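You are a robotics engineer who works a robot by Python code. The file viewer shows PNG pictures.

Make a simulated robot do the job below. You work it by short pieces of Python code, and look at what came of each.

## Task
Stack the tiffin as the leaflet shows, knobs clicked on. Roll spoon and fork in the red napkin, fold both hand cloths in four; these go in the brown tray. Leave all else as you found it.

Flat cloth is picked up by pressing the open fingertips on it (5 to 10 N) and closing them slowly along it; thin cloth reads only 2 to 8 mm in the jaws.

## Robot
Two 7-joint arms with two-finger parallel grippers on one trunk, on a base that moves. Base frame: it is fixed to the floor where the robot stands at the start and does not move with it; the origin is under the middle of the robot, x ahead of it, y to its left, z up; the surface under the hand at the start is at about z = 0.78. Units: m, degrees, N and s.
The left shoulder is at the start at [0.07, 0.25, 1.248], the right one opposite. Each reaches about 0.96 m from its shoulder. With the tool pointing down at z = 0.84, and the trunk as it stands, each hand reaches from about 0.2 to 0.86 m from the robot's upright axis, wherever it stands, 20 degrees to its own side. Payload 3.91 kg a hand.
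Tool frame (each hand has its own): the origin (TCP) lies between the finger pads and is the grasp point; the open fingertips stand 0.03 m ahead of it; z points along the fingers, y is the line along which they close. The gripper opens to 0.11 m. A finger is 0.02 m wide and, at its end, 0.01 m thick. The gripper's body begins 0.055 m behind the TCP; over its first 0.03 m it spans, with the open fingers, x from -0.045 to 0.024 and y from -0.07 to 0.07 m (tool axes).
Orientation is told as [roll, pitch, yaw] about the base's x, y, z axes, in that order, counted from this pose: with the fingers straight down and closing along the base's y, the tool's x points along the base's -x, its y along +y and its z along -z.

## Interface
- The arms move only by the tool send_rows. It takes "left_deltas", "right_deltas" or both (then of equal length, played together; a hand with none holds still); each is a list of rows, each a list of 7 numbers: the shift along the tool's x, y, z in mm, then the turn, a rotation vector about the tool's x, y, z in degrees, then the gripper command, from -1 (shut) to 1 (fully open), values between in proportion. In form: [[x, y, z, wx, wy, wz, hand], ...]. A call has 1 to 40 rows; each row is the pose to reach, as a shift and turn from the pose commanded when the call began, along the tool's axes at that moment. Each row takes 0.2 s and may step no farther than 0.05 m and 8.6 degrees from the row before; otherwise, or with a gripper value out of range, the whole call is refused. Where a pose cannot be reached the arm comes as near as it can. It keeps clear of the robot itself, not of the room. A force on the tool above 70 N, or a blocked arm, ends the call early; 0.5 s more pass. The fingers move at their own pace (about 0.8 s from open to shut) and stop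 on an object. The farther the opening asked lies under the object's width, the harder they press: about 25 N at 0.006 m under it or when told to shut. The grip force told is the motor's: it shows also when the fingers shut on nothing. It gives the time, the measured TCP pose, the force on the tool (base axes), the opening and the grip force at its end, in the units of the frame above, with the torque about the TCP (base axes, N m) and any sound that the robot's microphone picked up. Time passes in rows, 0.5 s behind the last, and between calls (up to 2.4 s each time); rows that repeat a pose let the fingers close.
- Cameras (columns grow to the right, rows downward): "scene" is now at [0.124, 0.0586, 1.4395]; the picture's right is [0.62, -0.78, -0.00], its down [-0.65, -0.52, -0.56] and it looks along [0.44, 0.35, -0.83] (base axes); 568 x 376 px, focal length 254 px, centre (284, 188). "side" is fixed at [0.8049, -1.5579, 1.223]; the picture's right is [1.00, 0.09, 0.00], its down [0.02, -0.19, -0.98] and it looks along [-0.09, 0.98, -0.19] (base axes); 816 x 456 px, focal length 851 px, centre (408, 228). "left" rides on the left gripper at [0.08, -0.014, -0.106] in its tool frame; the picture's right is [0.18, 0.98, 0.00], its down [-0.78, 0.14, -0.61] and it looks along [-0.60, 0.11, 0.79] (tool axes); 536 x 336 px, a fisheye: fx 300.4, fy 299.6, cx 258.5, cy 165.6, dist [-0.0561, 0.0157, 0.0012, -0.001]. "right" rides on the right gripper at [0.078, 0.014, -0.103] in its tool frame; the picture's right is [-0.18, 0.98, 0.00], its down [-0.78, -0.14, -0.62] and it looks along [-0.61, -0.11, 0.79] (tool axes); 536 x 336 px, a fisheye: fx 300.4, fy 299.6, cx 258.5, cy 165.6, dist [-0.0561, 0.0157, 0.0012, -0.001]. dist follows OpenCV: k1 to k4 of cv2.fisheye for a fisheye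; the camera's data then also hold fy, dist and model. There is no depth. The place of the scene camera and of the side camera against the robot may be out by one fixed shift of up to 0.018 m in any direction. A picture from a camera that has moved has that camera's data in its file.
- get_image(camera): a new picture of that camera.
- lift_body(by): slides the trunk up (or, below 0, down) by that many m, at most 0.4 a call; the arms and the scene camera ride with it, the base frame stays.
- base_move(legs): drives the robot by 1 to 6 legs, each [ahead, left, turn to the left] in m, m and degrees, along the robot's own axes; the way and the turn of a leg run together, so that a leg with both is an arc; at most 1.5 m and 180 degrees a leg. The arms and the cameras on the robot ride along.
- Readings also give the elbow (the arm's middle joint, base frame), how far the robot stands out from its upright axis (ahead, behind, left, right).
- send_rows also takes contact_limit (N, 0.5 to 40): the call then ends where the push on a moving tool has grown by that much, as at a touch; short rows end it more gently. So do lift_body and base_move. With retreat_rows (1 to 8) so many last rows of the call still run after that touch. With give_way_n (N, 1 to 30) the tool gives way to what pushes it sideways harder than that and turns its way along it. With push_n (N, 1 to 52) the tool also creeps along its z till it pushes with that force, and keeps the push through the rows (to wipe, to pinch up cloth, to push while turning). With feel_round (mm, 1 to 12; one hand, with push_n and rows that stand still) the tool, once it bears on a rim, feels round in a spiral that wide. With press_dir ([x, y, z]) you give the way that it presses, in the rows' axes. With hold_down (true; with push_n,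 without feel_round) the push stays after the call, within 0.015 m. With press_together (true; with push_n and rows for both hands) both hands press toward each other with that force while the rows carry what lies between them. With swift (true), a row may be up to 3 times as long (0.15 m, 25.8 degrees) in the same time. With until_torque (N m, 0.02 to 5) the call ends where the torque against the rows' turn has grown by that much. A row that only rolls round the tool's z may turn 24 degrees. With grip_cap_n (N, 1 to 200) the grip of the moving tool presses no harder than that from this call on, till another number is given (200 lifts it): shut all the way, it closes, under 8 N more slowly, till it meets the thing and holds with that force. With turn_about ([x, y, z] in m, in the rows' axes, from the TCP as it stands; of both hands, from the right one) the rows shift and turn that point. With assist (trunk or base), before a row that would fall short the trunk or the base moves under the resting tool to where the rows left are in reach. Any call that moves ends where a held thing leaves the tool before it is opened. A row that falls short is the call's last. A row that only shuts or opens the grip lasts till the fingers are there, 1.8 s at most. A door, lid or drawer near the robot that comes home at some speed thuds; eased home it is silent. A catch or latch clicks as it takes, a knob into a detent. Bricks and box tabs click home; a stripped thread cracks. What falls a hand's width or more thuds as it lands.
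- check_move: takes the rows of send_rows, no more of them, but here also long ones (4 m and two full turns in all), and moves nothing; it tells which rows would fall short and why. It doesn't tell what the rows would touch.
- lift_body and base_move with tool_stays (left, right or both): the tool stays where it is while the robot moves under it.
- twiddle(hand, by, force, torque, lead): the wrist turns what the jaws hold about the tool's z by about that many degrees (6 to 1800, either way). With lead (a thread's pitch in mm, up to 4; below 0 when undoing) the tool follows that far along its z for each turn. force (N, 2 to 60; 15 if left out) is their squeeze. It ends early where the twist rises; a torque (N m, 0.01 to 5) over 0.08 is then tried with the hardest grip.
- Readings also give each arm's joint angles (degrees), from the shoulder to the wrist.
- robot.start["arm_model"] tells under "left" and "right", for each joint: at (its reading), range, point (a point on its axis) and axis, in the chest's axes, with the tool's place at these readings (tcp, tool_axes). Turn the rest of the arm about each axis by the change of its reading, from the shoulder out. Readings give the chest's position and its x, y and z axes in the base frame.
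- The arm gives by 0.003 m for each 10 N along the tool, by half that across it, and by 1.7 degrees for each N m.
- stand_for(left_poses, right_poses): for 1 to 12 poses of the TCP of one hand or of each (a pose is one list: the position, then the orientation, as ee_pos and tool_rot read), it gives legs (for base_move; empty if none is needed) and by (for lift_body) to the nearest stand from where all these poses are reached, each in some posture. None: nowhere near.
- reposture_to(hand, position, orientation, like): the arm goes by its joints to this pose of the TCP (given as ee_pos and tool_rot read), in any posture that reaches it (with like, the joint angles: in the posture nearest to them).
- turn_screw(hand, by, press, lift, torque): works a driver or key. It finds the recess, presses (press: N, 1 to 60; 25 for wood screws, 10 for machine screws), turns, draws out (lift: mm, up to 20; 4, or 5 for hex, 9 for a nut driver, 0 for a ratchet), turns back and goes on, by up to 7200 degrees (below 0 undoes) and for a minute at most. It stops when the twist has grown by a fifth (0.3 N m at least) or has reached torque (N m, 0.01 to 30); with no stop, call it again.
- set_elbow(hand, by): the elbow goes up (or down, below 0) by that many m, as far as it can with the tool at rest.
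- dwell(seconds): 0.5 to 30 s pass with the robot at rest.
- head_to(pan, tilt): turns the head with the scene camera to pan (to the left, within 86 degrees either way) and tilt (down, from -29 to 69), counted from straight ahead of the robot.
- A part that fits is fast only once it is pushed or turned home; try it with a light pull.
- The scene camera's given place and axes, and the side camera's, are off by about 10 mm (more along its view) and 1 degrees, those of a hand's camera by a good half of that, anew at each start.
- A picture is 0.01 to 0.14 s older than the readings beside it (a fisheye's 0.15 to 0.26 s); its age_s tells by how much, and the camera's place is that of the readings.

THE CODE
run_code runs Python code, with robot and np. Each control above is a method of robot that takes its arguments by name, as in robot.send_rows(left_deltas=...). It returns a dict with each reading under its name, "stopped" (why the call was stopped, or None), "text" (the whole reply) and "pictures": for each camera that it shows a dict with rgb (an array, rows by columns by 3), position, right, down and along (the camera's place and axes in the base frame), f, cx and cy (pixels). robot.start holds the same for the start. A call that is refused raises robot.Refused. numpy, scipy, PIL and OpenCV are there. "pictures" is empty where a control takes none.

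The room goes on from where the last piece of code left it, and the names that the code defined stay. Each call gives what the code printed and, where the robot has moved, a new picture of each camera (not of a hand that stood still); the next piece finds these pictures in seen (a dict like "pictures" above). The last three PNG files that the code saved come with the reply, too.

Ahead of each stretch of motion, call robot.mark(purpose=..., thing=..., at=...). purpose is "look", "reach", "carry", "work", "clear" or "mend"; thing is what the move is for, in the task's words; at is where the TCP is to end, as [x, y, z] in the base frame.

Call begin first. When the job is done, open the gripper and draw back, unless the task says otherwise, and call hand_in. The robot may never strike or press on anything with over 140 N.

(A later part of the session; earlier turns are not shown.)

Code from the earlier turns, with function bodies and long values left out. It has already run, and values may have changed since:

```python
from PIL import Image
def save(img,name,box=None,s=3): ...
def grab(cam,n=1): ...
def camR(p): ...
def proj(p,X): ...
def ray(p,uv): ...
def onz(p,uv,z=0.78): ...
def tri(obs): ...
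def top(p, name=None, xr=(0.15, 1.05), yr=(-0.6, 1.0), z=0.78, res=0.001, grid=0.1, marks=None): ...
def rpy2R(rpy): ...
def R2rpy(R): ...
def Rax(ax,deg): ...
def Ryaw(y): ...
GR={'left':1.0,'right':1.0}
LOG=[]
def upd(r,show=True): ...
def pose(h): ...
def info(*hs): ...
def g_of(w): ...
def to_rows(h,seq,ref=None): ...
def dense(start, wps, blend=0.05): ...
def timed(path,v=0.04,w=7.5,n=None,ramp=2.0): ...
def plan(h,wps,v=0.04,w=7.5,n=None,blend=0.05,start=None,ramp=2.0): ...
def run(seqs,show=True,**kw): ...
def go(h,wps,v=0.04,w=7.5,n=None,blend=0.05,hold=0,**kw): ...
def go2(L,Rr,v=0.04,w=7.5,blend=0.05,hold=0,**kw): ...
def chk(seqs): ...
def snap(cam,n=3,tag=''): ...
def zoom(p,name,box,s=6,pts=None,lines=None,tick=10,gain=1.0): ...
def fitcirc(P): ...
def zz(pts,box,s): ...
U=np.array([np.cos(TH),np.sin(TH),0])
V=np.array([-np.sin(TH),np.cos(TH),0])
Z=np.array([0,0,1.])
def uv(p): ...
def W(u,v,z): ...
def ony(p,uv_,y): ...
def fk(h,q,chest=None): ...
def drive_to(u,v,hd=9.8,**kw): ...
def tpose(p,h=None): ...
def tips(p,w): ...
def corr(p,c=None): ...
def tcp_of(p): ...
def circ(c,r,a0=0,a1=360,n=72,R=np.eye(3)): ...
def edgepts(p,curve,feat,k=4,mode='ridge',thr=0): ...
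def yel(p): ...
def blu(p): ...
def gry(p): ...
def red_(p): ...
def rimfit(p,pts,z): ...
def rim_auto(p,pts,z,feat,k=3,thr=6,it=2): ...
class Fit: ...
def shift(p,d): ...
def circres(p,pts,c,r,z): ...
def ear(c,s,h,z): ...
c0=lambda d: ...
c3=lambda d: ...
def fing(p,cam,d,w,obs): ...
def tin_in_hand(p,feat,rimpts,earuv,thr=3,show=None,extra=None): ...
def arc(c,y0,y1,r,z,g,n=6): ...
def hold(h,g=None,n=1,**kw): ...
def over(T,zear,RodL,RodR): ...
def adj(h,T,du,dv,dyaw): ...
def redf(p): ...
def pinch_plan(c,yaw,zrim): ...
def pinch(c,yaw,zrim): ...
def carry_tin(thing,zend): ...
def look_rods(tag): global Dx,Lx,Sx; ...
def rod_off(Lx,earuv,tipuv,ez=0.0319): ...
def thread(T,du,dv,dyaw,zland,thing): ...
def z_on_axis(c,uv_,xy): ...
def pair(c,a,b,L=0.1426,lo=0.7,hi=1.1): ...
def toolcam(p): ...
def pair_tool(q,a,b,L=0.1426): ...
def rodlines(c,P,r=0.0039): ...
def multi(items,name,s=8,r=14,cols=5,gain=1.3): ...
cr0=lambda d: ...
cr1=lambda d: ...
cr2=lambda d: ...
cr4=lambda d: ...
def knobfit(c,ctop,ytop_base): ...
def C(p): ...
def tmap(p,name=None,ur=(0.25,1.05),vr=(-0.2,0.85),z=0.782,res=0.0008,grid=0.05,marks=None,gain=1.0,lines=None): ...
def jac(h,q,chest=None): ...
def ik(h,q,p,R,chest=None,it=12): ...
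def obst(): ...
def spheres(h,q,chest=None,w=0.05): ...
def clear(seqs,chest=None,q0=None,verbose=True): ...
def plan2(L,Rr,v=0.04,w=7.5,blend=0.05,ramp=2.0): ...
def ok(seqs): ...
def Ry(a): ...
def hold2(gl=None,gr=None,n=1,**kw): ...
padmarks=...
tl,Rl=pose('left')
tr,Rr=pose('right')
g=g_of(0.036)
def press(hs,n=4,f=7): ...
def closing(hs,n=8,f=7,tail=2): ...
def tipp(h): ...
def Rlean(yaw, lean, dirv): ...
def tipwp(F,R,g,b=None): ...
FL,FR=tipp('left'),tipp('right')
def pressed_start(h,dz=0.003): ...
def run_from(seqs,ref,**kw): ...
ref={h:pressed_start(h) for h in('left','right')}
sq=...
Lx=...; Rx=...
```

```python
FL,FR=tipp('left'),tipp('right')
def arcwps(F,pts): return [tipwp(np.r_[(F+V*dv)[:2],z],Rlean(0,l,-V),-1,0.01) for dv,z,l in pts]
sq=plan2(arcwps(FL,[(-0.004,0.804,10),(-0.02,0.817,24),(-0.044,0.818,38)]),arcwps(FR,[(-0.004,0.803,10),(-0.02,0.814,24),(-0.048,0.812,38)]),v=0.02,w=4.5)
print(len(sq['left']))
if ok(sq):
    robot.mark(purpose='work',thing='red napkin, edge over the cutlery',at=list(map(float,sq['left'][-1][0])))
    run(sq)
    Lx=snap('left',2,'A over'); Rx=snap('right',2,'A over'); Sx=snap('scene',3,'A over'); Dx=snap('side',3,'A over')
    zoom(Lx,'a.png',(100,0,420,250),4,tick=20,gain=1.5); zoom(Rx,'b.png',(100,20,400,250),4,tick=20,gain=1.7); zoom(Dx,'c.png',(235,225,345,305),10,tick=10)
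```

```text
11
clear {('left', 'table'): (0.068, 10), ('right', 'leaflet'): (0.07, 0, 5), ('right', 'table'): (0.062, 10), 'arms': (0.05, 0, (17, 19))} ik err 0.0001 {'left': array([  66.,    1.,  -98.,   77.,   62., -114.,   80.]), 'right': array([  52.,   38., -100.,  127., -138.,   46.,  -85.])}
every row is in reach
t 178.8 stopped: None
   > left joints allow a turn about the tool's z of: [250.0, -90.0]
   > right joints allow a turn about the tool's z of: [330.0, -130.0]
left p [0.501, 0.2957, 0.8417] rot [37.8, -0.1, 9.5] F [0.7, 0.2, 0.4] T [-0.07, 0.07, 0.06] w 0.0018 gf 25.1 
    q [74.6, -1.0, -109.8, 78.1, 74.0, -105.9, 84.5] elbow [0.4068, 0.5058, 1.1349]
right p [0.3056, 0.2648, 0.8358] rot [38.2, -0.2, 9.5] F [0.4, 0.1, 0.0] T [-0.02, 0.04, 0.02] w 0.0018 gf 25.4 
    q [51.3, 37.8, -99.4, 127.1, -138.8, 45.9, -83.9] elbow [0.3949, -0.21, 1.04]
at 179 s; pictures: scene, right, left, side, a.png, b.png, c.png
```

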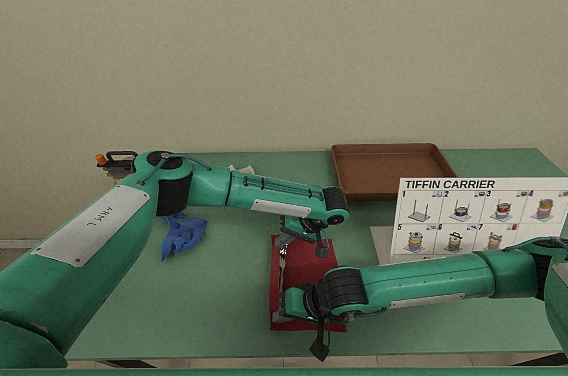

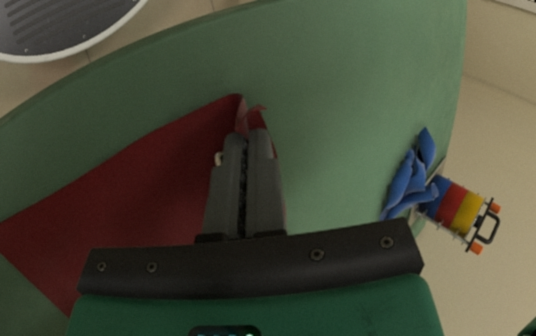

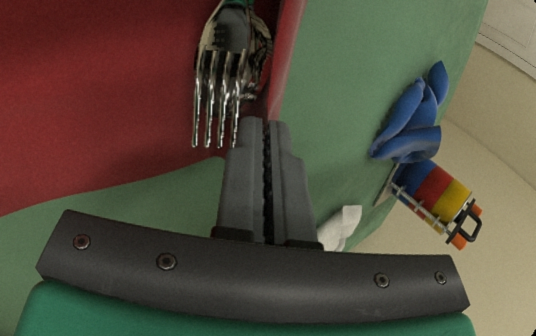

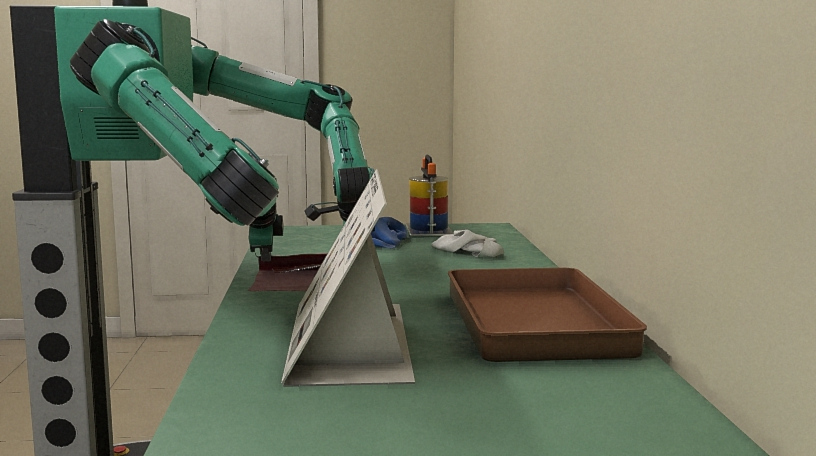

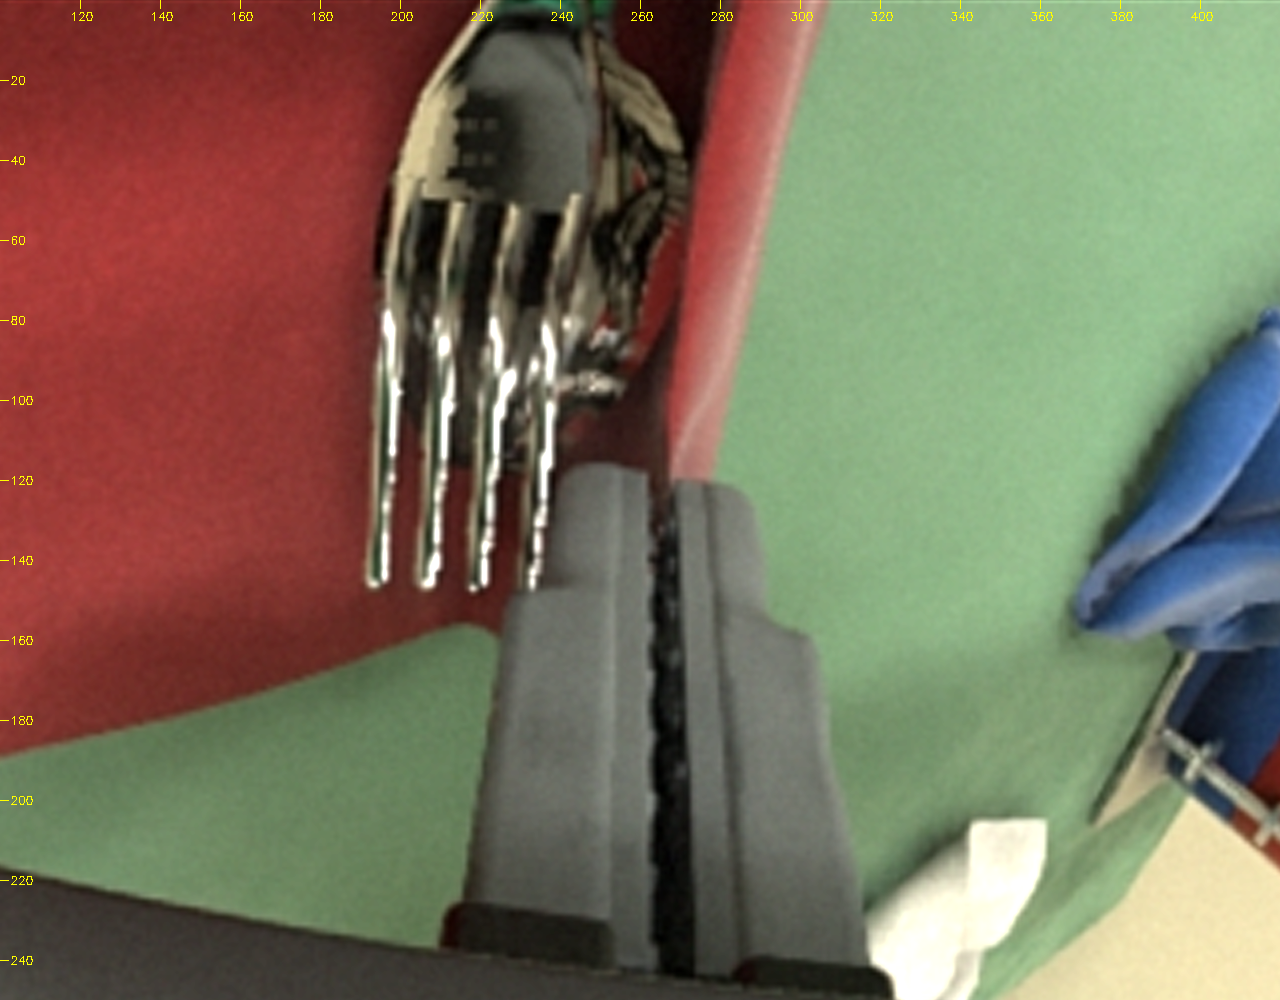

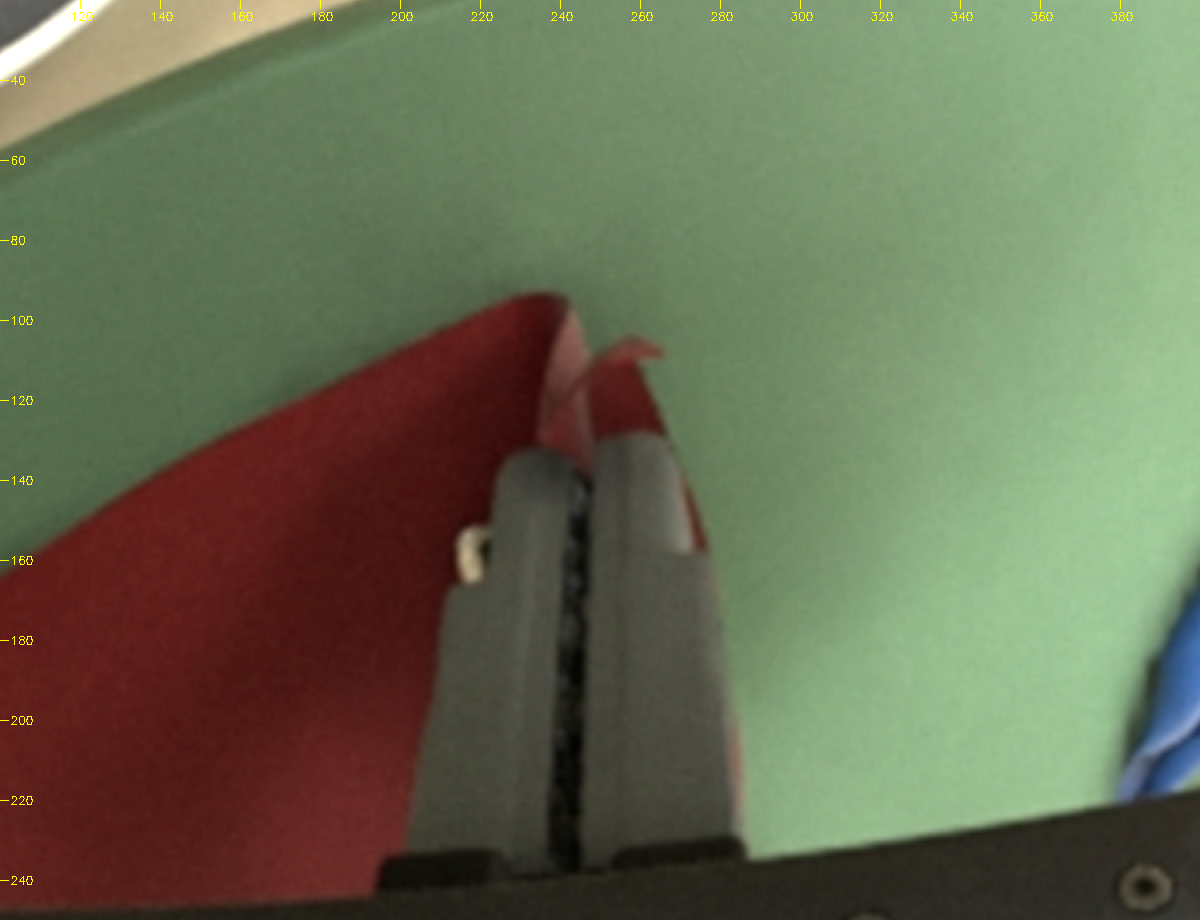

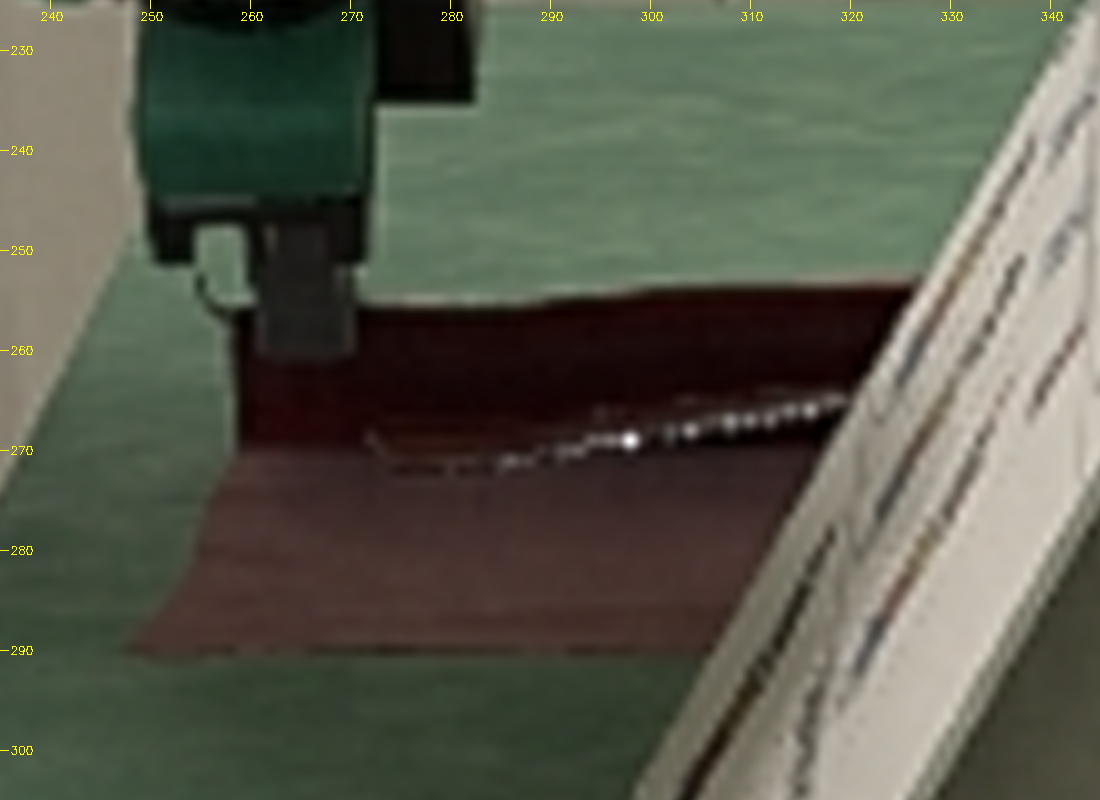

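```python
ps=snap('scene',3); pl=snap('left',3); pr=snap('right',3); pd=snap('side',3)
info()
save(ps['rgb'],'a.png',s=2.4)
im=np.hstack([pl['rgb'],pr['rgb']]); save(im,'b.png',s=1.6)
tmap(ps,'c.png',ur=(0.25,0.65),vr=(0.0,0.45),res=0.0005)
```

```text
left p [0.501, 0.2957, 0.8417] rot [37.8, -0.1, 9.5] F [0.7, 0.2, 0.4] T [-0.07, 0.07, 0.06] w 0.0018 gf 25.1 
    q [74.6, -1.0, -109.8, 78.1, 74.0, -105.9, 84.5] elbow [0.4068, 0.5058, 1.1349]
right p [0.3056, 0.2648, 0.8358] rot [38.2, -0.2, 9.5] F [0.4, 0.1, 0.0] T [-0.02, 0.04, 0.02] w 0.0018 gf 25.4 
    q [51.3, 37.8, -99.4, 127.1, -138.8, 45.9, -83.9] elbow [0.3949, -0.21, 1.04]
at 179 s; pictures: a.png, b.png, c.png
```

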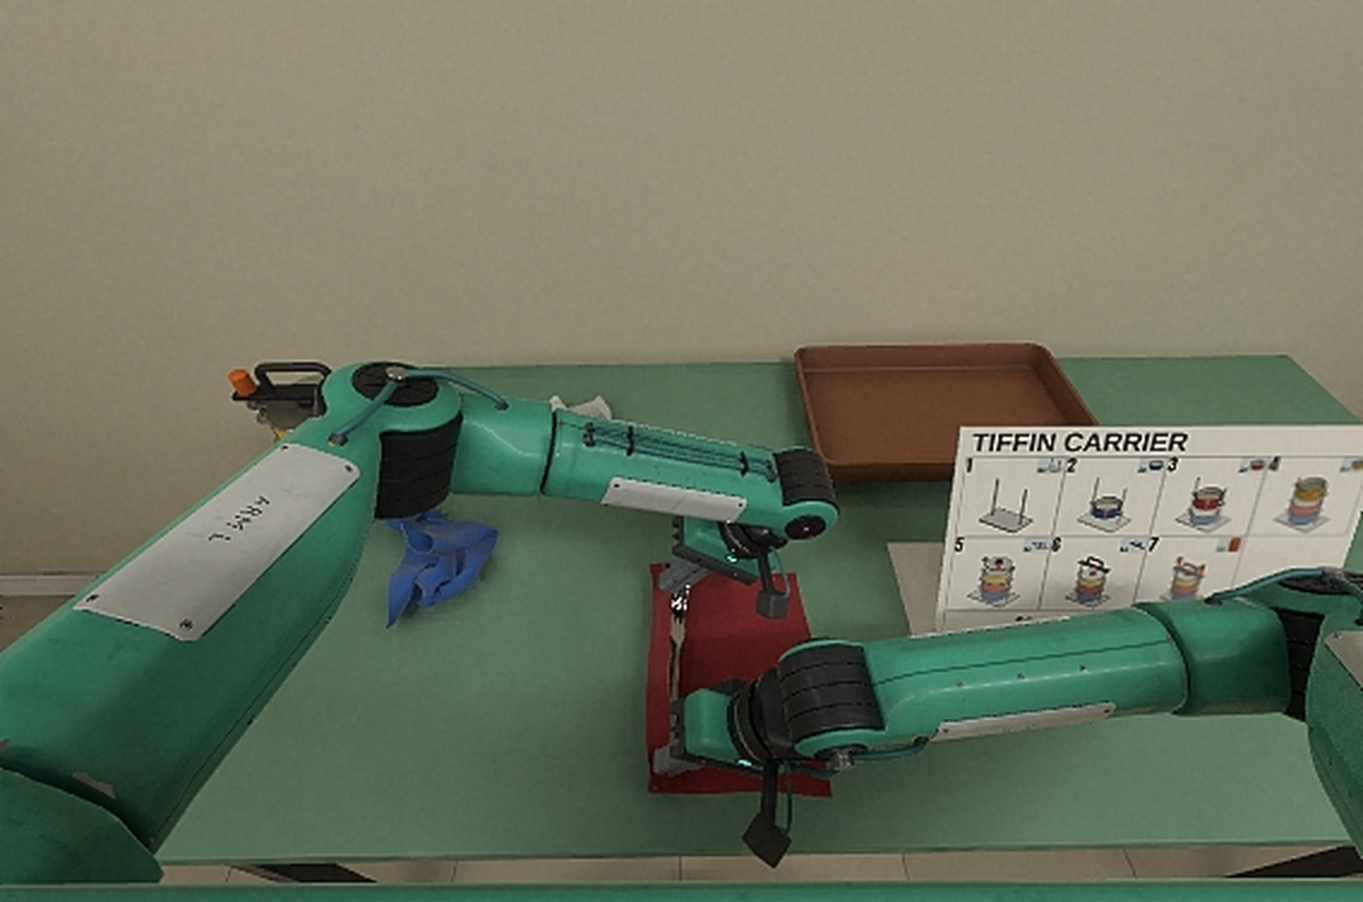

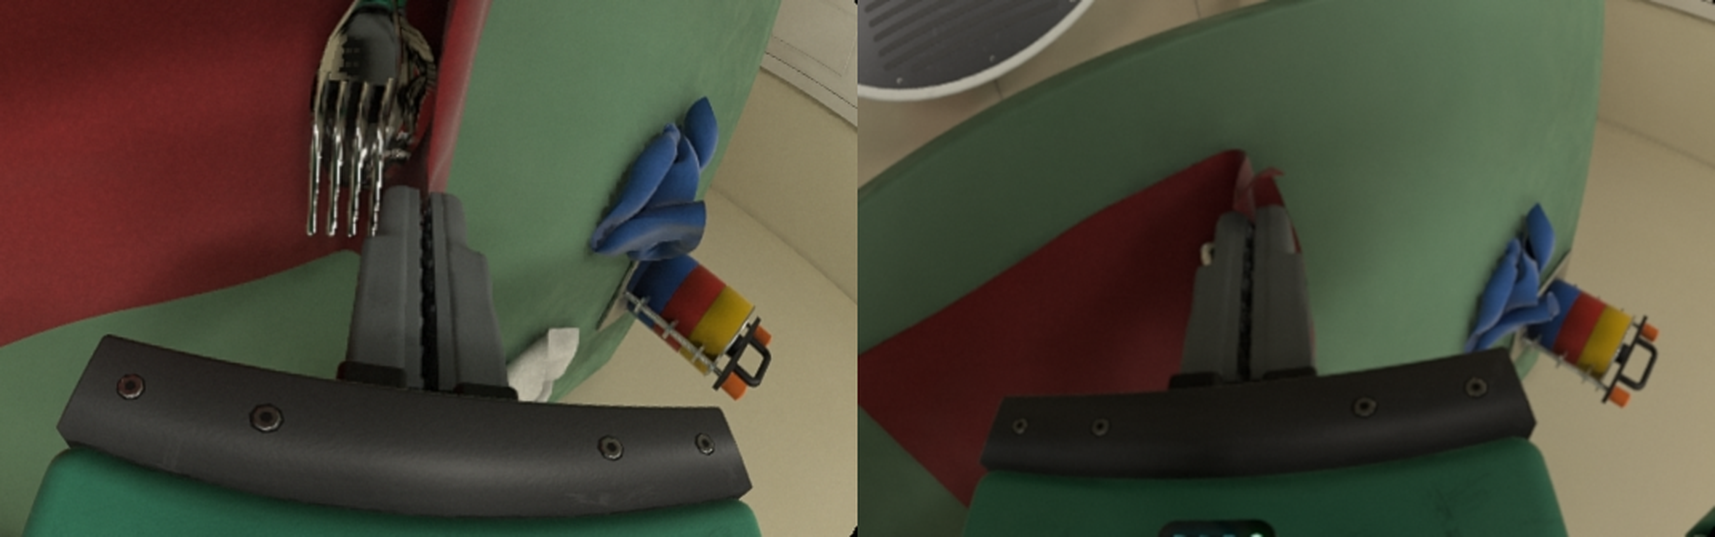

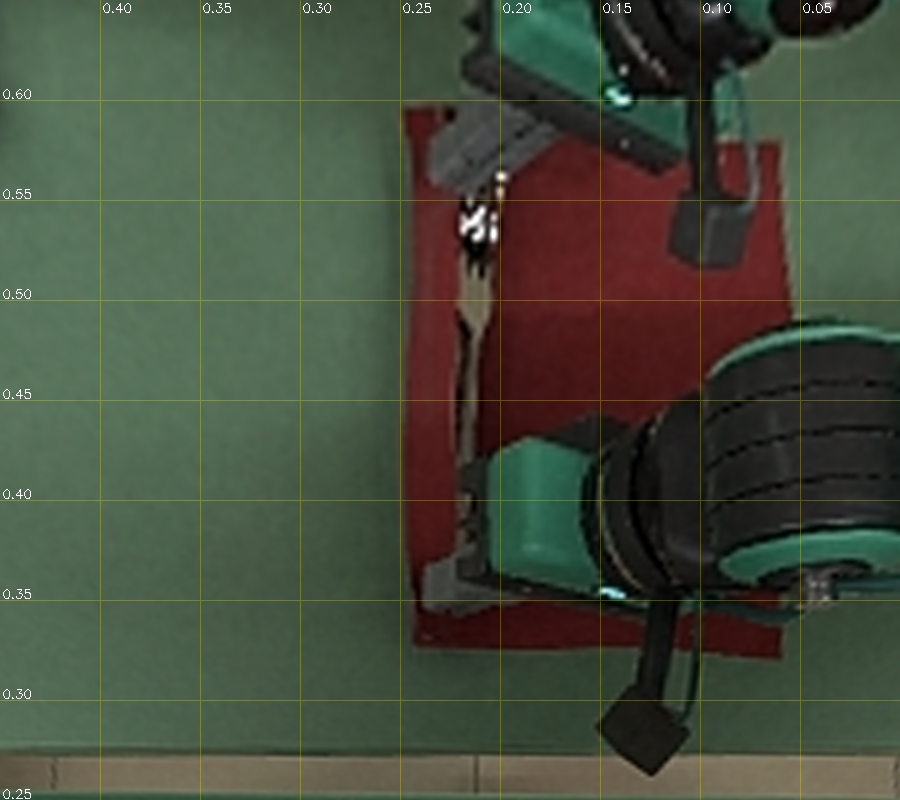

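```python
zoom(pl,'a.png',(150,0,350,200),5,gain=1.5)
zoom(pr,'b.png',(150,60,330,220),5,gain=1.8)
c=C(pd); q=proj(c,np.array([W(0.45,0.22,0.8)])); print(q)
zoom(pd,'c.png',(q[0][0]-110,q[0][1]-70,q[0][0]+110,q[0][1]+40),5,gain=1.3)
```

```text
[[312.8407 262.7352]]
at 179 s; pictures: a.png, b.png, c.png
```

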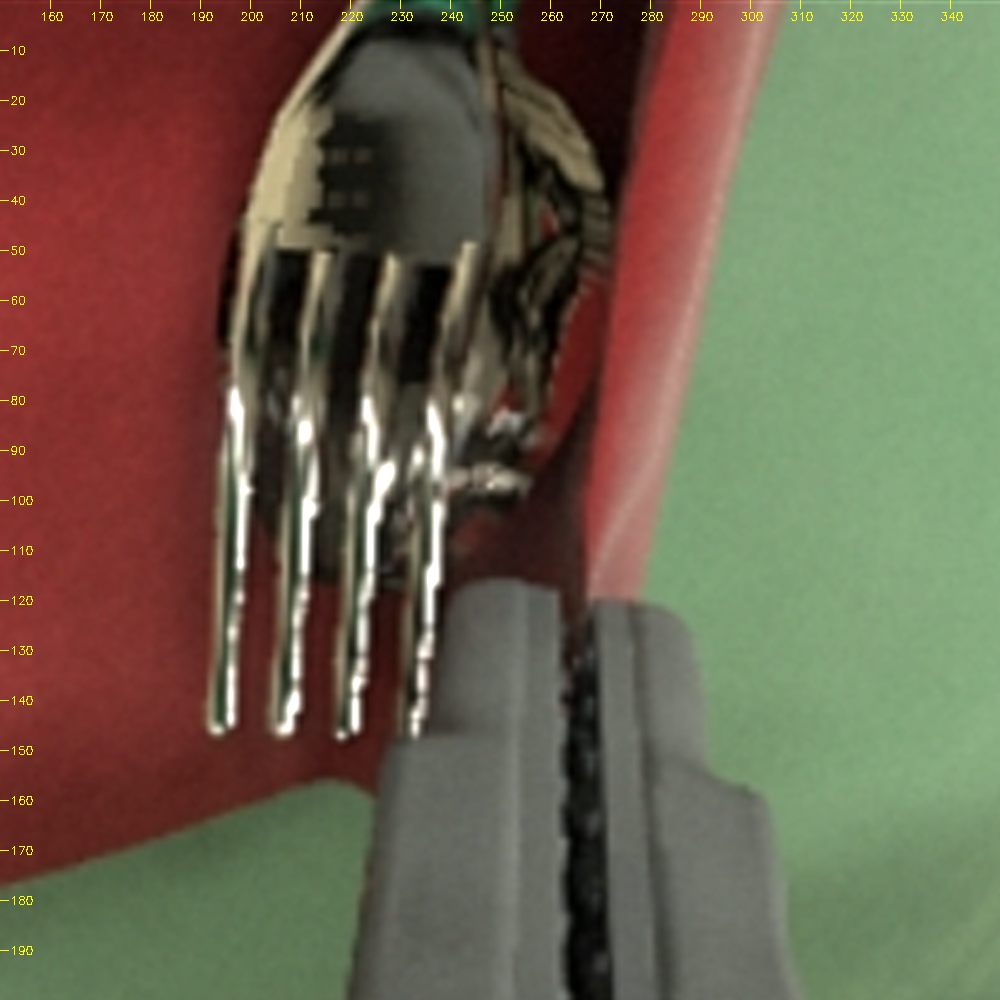

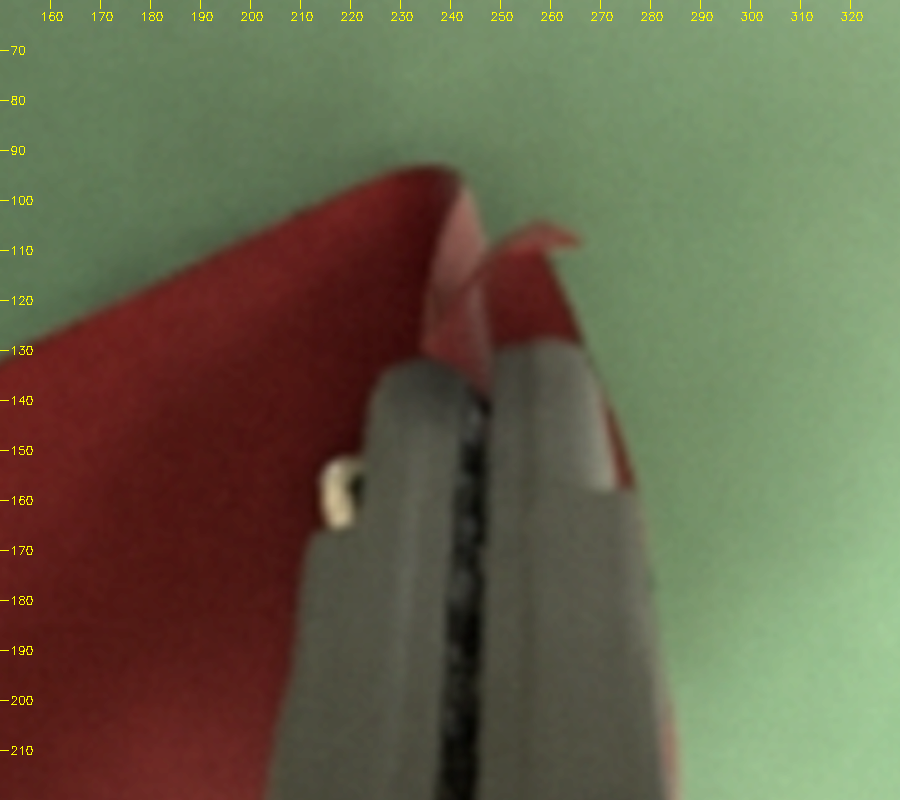

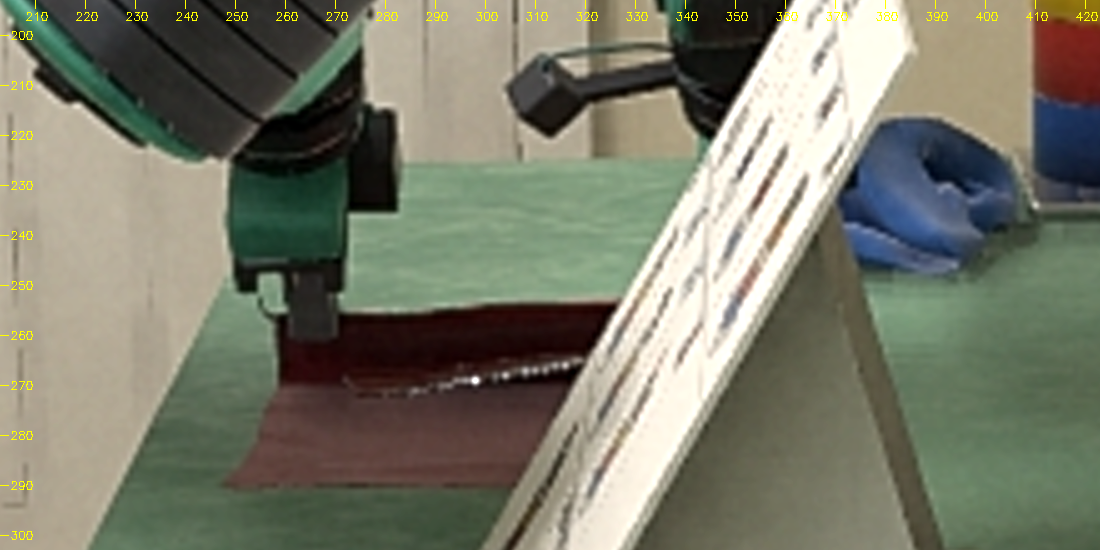

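```python
def onu(c,px,u):
    o,d=ray(c,px) if isinstance(ray(c,px),tuple) else (None,None)
    t=(u-o@U)/(d@U); return o+t*d
c=C(pr)
try:
    for px in [(150,133),(180,118),(205,104),(225,95),(236,93),(242,96),(238,108),(235,120),(236,128),(240,120),(248,111),(257,105),(266,109)]:
        X=onu(c,px,0.321); print(px,np.round([X@U,X@V,X[2]],4))
except Exception as e: print(e)
zoom(pr,'b.png',(215,85,285,150),14,gain=2.0,tick=5)
for i,p in enumerate(LOG[-30:]): print(len(LOG)-30+i,p['cam'],p['tag'],p['st'].get('time'))
```

```text
matmul: Input operand 0 does not have enough dimensions (has 0, gufunc core with signature (n?,k),(k,m?)->(n?,m?) requires 1)
80 right back None
81 scene C None
82 left hover spoon None
83 right hover fork None
84 left spoon gripped None
85 right fork gripped None
86 left spoon down None
87 side fork in hand None
88 left fork over None
89 right fork over None
90 side fork over None
91 scene fork over None
92 side fork down None
93 left fork down None
94 left edge A None
95 right edge A None
96 scene edge A None
97 left pinch A None
98 right pinch A None
99 left dragged None
100 right dragged None
101 scene dragged None
102 left A over None
103 right A over None
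104 scene A over None
105 side A over None
106 scene  None
107 left  None
108 right  None
109 side  None
at 179 s; pictures: b.png
```

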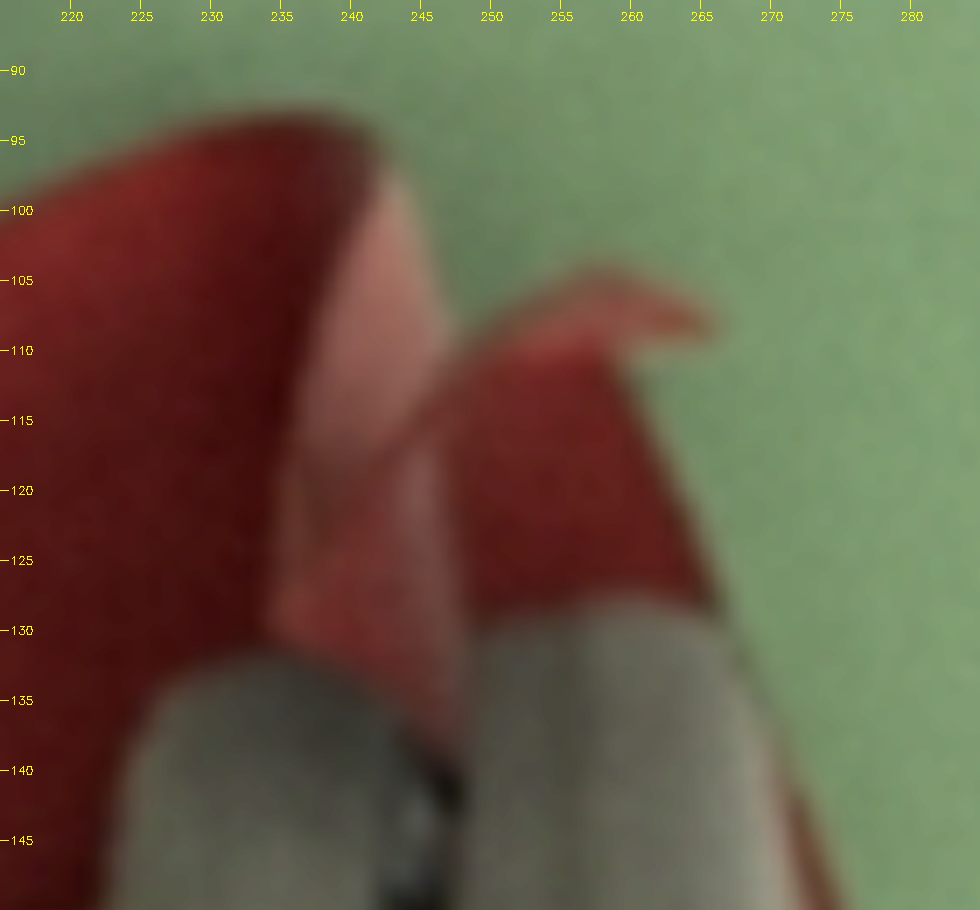

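```python
def onu(c,px,u):
    d=ray(c,px); o=np.asarray(c['position']); t=(u-o@U)/(d@U); return o+t*d
def onv(c,px,v):
    d=ray(c,px); o=np.asarray(c['position']); t=(v-o@V)/(d@V); return o+t*d
def T3(X): X=np.asarray(X); return np.round(np.stack([X@U,X@V,X[...,2]],-1),4)
c=C(pr); print(T3(c['position']))
for px in [(150,133),(180,118),(205,104),(225,95),(236,93),(242,96),(238,108),(235,120),(235,129),(240,118),(248,111),(257,105),(266,109)]:
    print(px,T3(onu(c,px,0.321)))
im=np.vstack([np.hstack([LOG[97]['rgb'],LOG[98]['rgb']]),np.hstack([LOG[99]['rgb'],LOG[100]['rgb']])]); save(np.clip(im*1.4,0,255).astype(np.uint8),'a.png',s=1.5)
```

```text
[0.2518 0.1563 0.9365]
(150, 133) [0.321  0.1814 0.7911]
(180, 118) [0.321  0.1999 0.7925]
(205, 104) [0.321  0.2171 0.7911]
(225, 95) [0.321  0.2304 0.7922]
(236, 93) [0.321  0.2356 0.7962]
(242, 96) [0.321 0.235 0.803]
(238, 108) [0.321  0.225  0.8134]
(235, 120) [0.321  0.2166 0.8227]
(235, 129) [0.321  0.2117 0.8297]
(240, 118) [0.321  0.2193 0.8232]
(248, 111) [0.321  0.226  0.8209]
(257, 105) [0.321  0.2328 0.8197]
(266, 109) [0.321  0.2326 0.8272]
at 179 s; pictures: a.png
```

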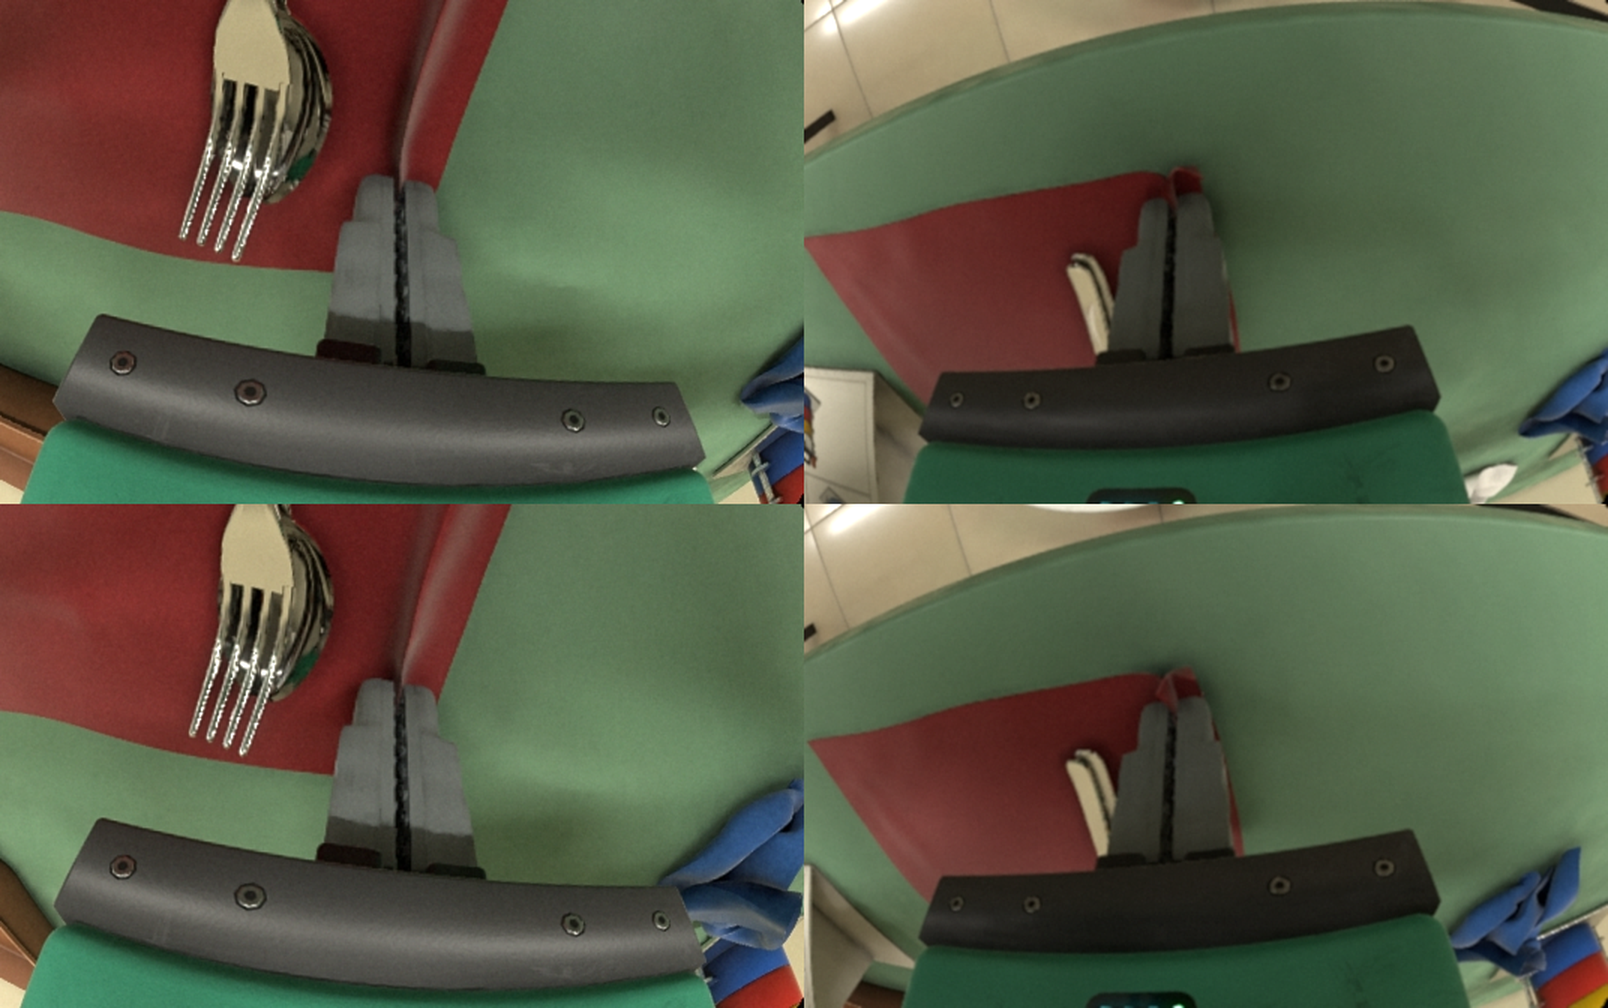

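```python
cs=C(ps); cl=C(pl)
q=proj(cs,np.array([W(0.562,0.20,0.782)]))[0]; print(q)
X=tri([(cl,(193,146)),(cs,q)]); print(X if not isinstance(X,np.ndarray) else T3(X))
for px in [(193,146),(207,146),(220,146),(233,147)]: print(px,T3(onz(cl,px,0.805)))
for px in [(194,60),(271,45),(228,116),(200,40),(248,40)]: print(px,T3(onz(cl,px,0.792)))
print(T3(tipp('left')),T3(tipp('right')))
```

```text
[285.9992 243.9677]
(array([0.5145, 0.2912, 0.7948]), [array([ 0.5, -3.6]), array([ 0.2, -0.6])])
(193, 146) [0.5506 0.1935 0.805 ]
(207, 146) [0.5529 0.2017 0.805 ]
(220, 146) [0.5552 0.2098 0.805 ]
(233, 147) [0.5583 0.2186 0.805 ]
(194, 60) [0.5108 0.1971 0.792 ]
(271, 45) [0.5049 0.2425 0.792 ]
(228, 116) [0.5464 0.2218 0.792 ]
(200, 40) [0.5009 0.199  0.792 ]
(248, 40) [0.5019 0.2264 0.792 ]
[0.5442 0.2245 0.818 ] [0.3464 0.2275 0.8122]
at 179 s; pictures: none, as the robot has not moved
```

```python
FL,FR=tipp('left'),tipp('right')
L=arcwps(FL,[(-0.012,0.822,38),(-0.034,0.819,34)]); Rr=arcwps(FR,[(-0.014,0.815,38),(-0.037,0.811,34)])
s=plan2(L,Rr,v=0.012,w=4)
if ok(s):
    robot.mark(purpose='work',thing='red napkin',at=list(map(float,L[-1][0]))); run(s)
pl=snap('left',2,'A over2'); pr=snap('right',2,'A over2'); ps=snap('scene',3,'A over2')
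im=np.hstack([pl['rgb'][:260,100:400],pr['rgb'][:260,100:400]]); save(np.clip(im*1.5,0,255).astype(np.uint8),'b.png',s=2.6)
tmap(ps,'c.png',ur=(0.28,0.65),vr=(0.0,0.33),res=0.0005,gain=1.4)
```

```text
clear {('left', 'leaflet'): (0.085, 4, 14), ('left', 'table'): (0.069, 0), ('right', 'table'): (0.062, 0), 'arms': (0.052, 0, (17, 19))} ik err 0.0002 {'left': array([  74.,   -3., -108.,   75.,   74., -104.,   84.]), 'right': array([  54.,   41., -101.,  129., -136.,   48.,  -86.])}
every row is in reach
t 180.3 stopped: None
   > left joints allow a turn about the tool's z of: [250.0, -90.0]
   > right joints allow a turn about the tool's z of: [330.0, -140.0]
left p [0.5071, 0.2638, 0.844] rot [34.1, -0.2, 10.0] F [1.2, 0.2, 0.0] T [-0.02, 0.17, 0.09] w 0.0018 gf 25.2 
    q [76.3, -4.3, -110.8, 75.4, 77.6, -101.7, 85.0] elbow [0.412, 0.4828, 1.146]
right p [0.312, 0.2306, 0.8364] rot [33.8, 0.0, 9.9] F [0.3, 0.1, -0.2] T [-0.01, 0.03, 0.0] w 0.0018 gf 25.1 
    q [53.8, 41.6, -100.9, 129.3, -136.0, 48.5, -85.9] elbow [0.3938, -0.232, 1.06]
at 180 s; pictures: scene, right, left, side, b.png, c.png
```

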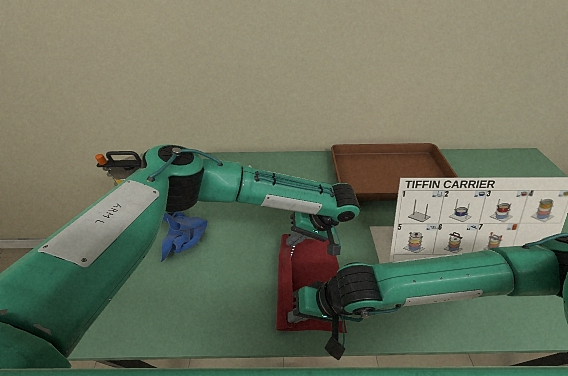

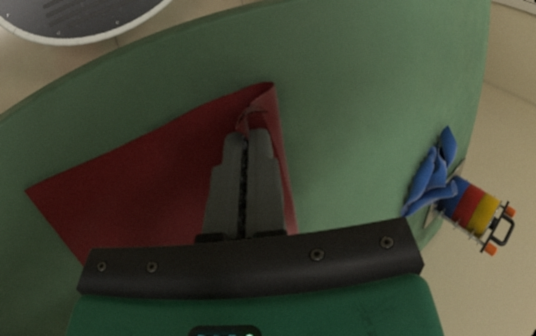

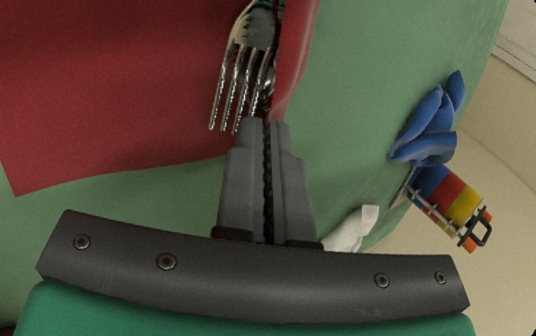

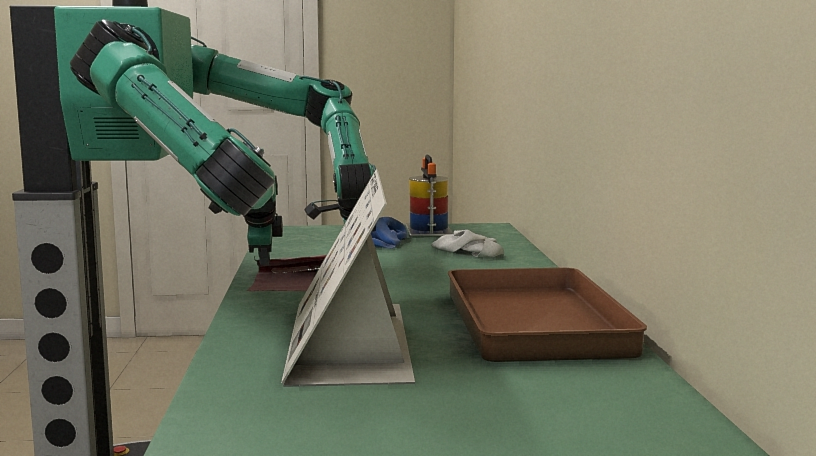

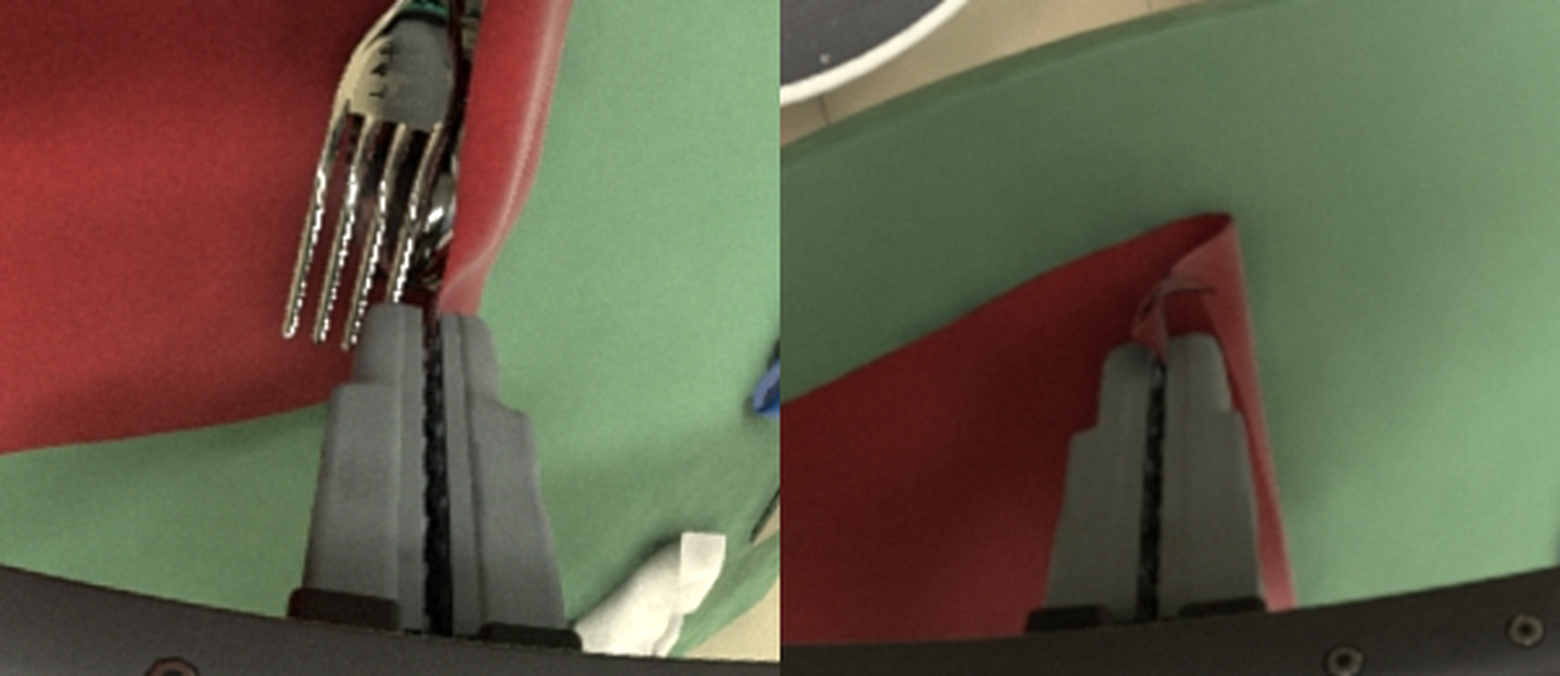

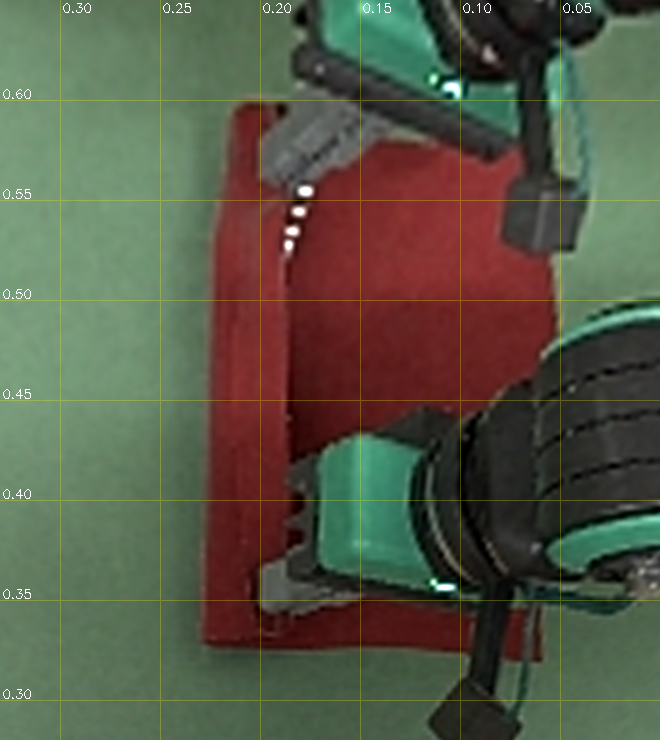

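```python
def tw(u,v,z,lean,w,b=0.01,yaw=0): return tipwp(W(u,v,z),Rlean(yaw,lean,-V),g_of(w),b)
uL=tipp('left')@U; uR=tipp('right')@U
L=[tw(uL,0.187,0.821,28,0.011),tw(uL,0.160,0.818,20,0.013),tw(uL,0.138,0.803,14,0.014),tw(uL,0.115,0.800,8,0.02),tw(uL+0.002,0.090,0.805,0,0.03)]
Rr=[tw(uR,0.187,0.809,28,0.011),tw(uR,0.162,0.797,20,0.013),tw(uR,0.140,0.793,14,0.014),tw(uR,0.117,0.796,8,0.02),tw(uR,0.092,0.805,0,0.03)]
s=plan2(L,Rr,v=0.012,w=4)
print(len(s['left']))
if ok(s):
    robot.mark(purpose='work',thing='red napkin',at=list(map(float,L[-1][0]))); run(s)
pl=snap('left',2,'A rel'); pr=snap('right',2,'A rel'); ps=snap('scene',3,'A rel')
im=np.hstack([pl['rgb'][:280,130:480],pr['rgb'][:280,130:480]]); save(np.clip(im*1.5,0,255).astype(np.uint8),'b.png',s=2.3)
tmap(ps,'c.png',ur=(0.28,0.65),vr=(0.0,0.33),res=0.0005,gain=1.4)
```

```text
12
clear {('left', 'leaflet'): (0.087, 0, 14), ('left', 'table'): (0.077, 0), ('right', 'table'): (0.069, 0), 'arms': (0.052, 11, (17, 19))} ik err 0.0001 {'left': array([  71.,    2., -100.,   81.,   73.,  -77.,   83.]), 'right': array([  63.,   36., -106.,  131., -128.,   82.,  -80.])}
every row is in reach
t 183.3 stopped: None
   > left joints allow a turn about the tool's z of: [250.0, -120.0]
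   > right joints allow a turn about the tool's z of: [290.0, -120.0]
left p [0.5232, 0.181, 0.8348] rot [0.2, 0.2, 9.7] F [0.7, 0.0, 0.3] T [0.0, 0.1, 0.0] w 0.0286 gf 0.0 
    q [71.3, 1.3, -99.9, 80.6, 72.8, -77.4, 83.1] elbow [0.399, 0.52, 1.1149]
right p [0.3268, 0.1499, 0.8349] rot [0.1, 0.0, 10.1] F [0.4, 0.1, -0.2] T [-0.01, 0.05, -0.01] w 0.0286 gf 0.1 
    q [63.0, 36.8, -106.1, 131.3, -128.2, 81.9, -80.1] elbow [0.433, -0.1979, 1.091]
at 183 s; pictures: scene, right, left, side, b.png, c.png
```

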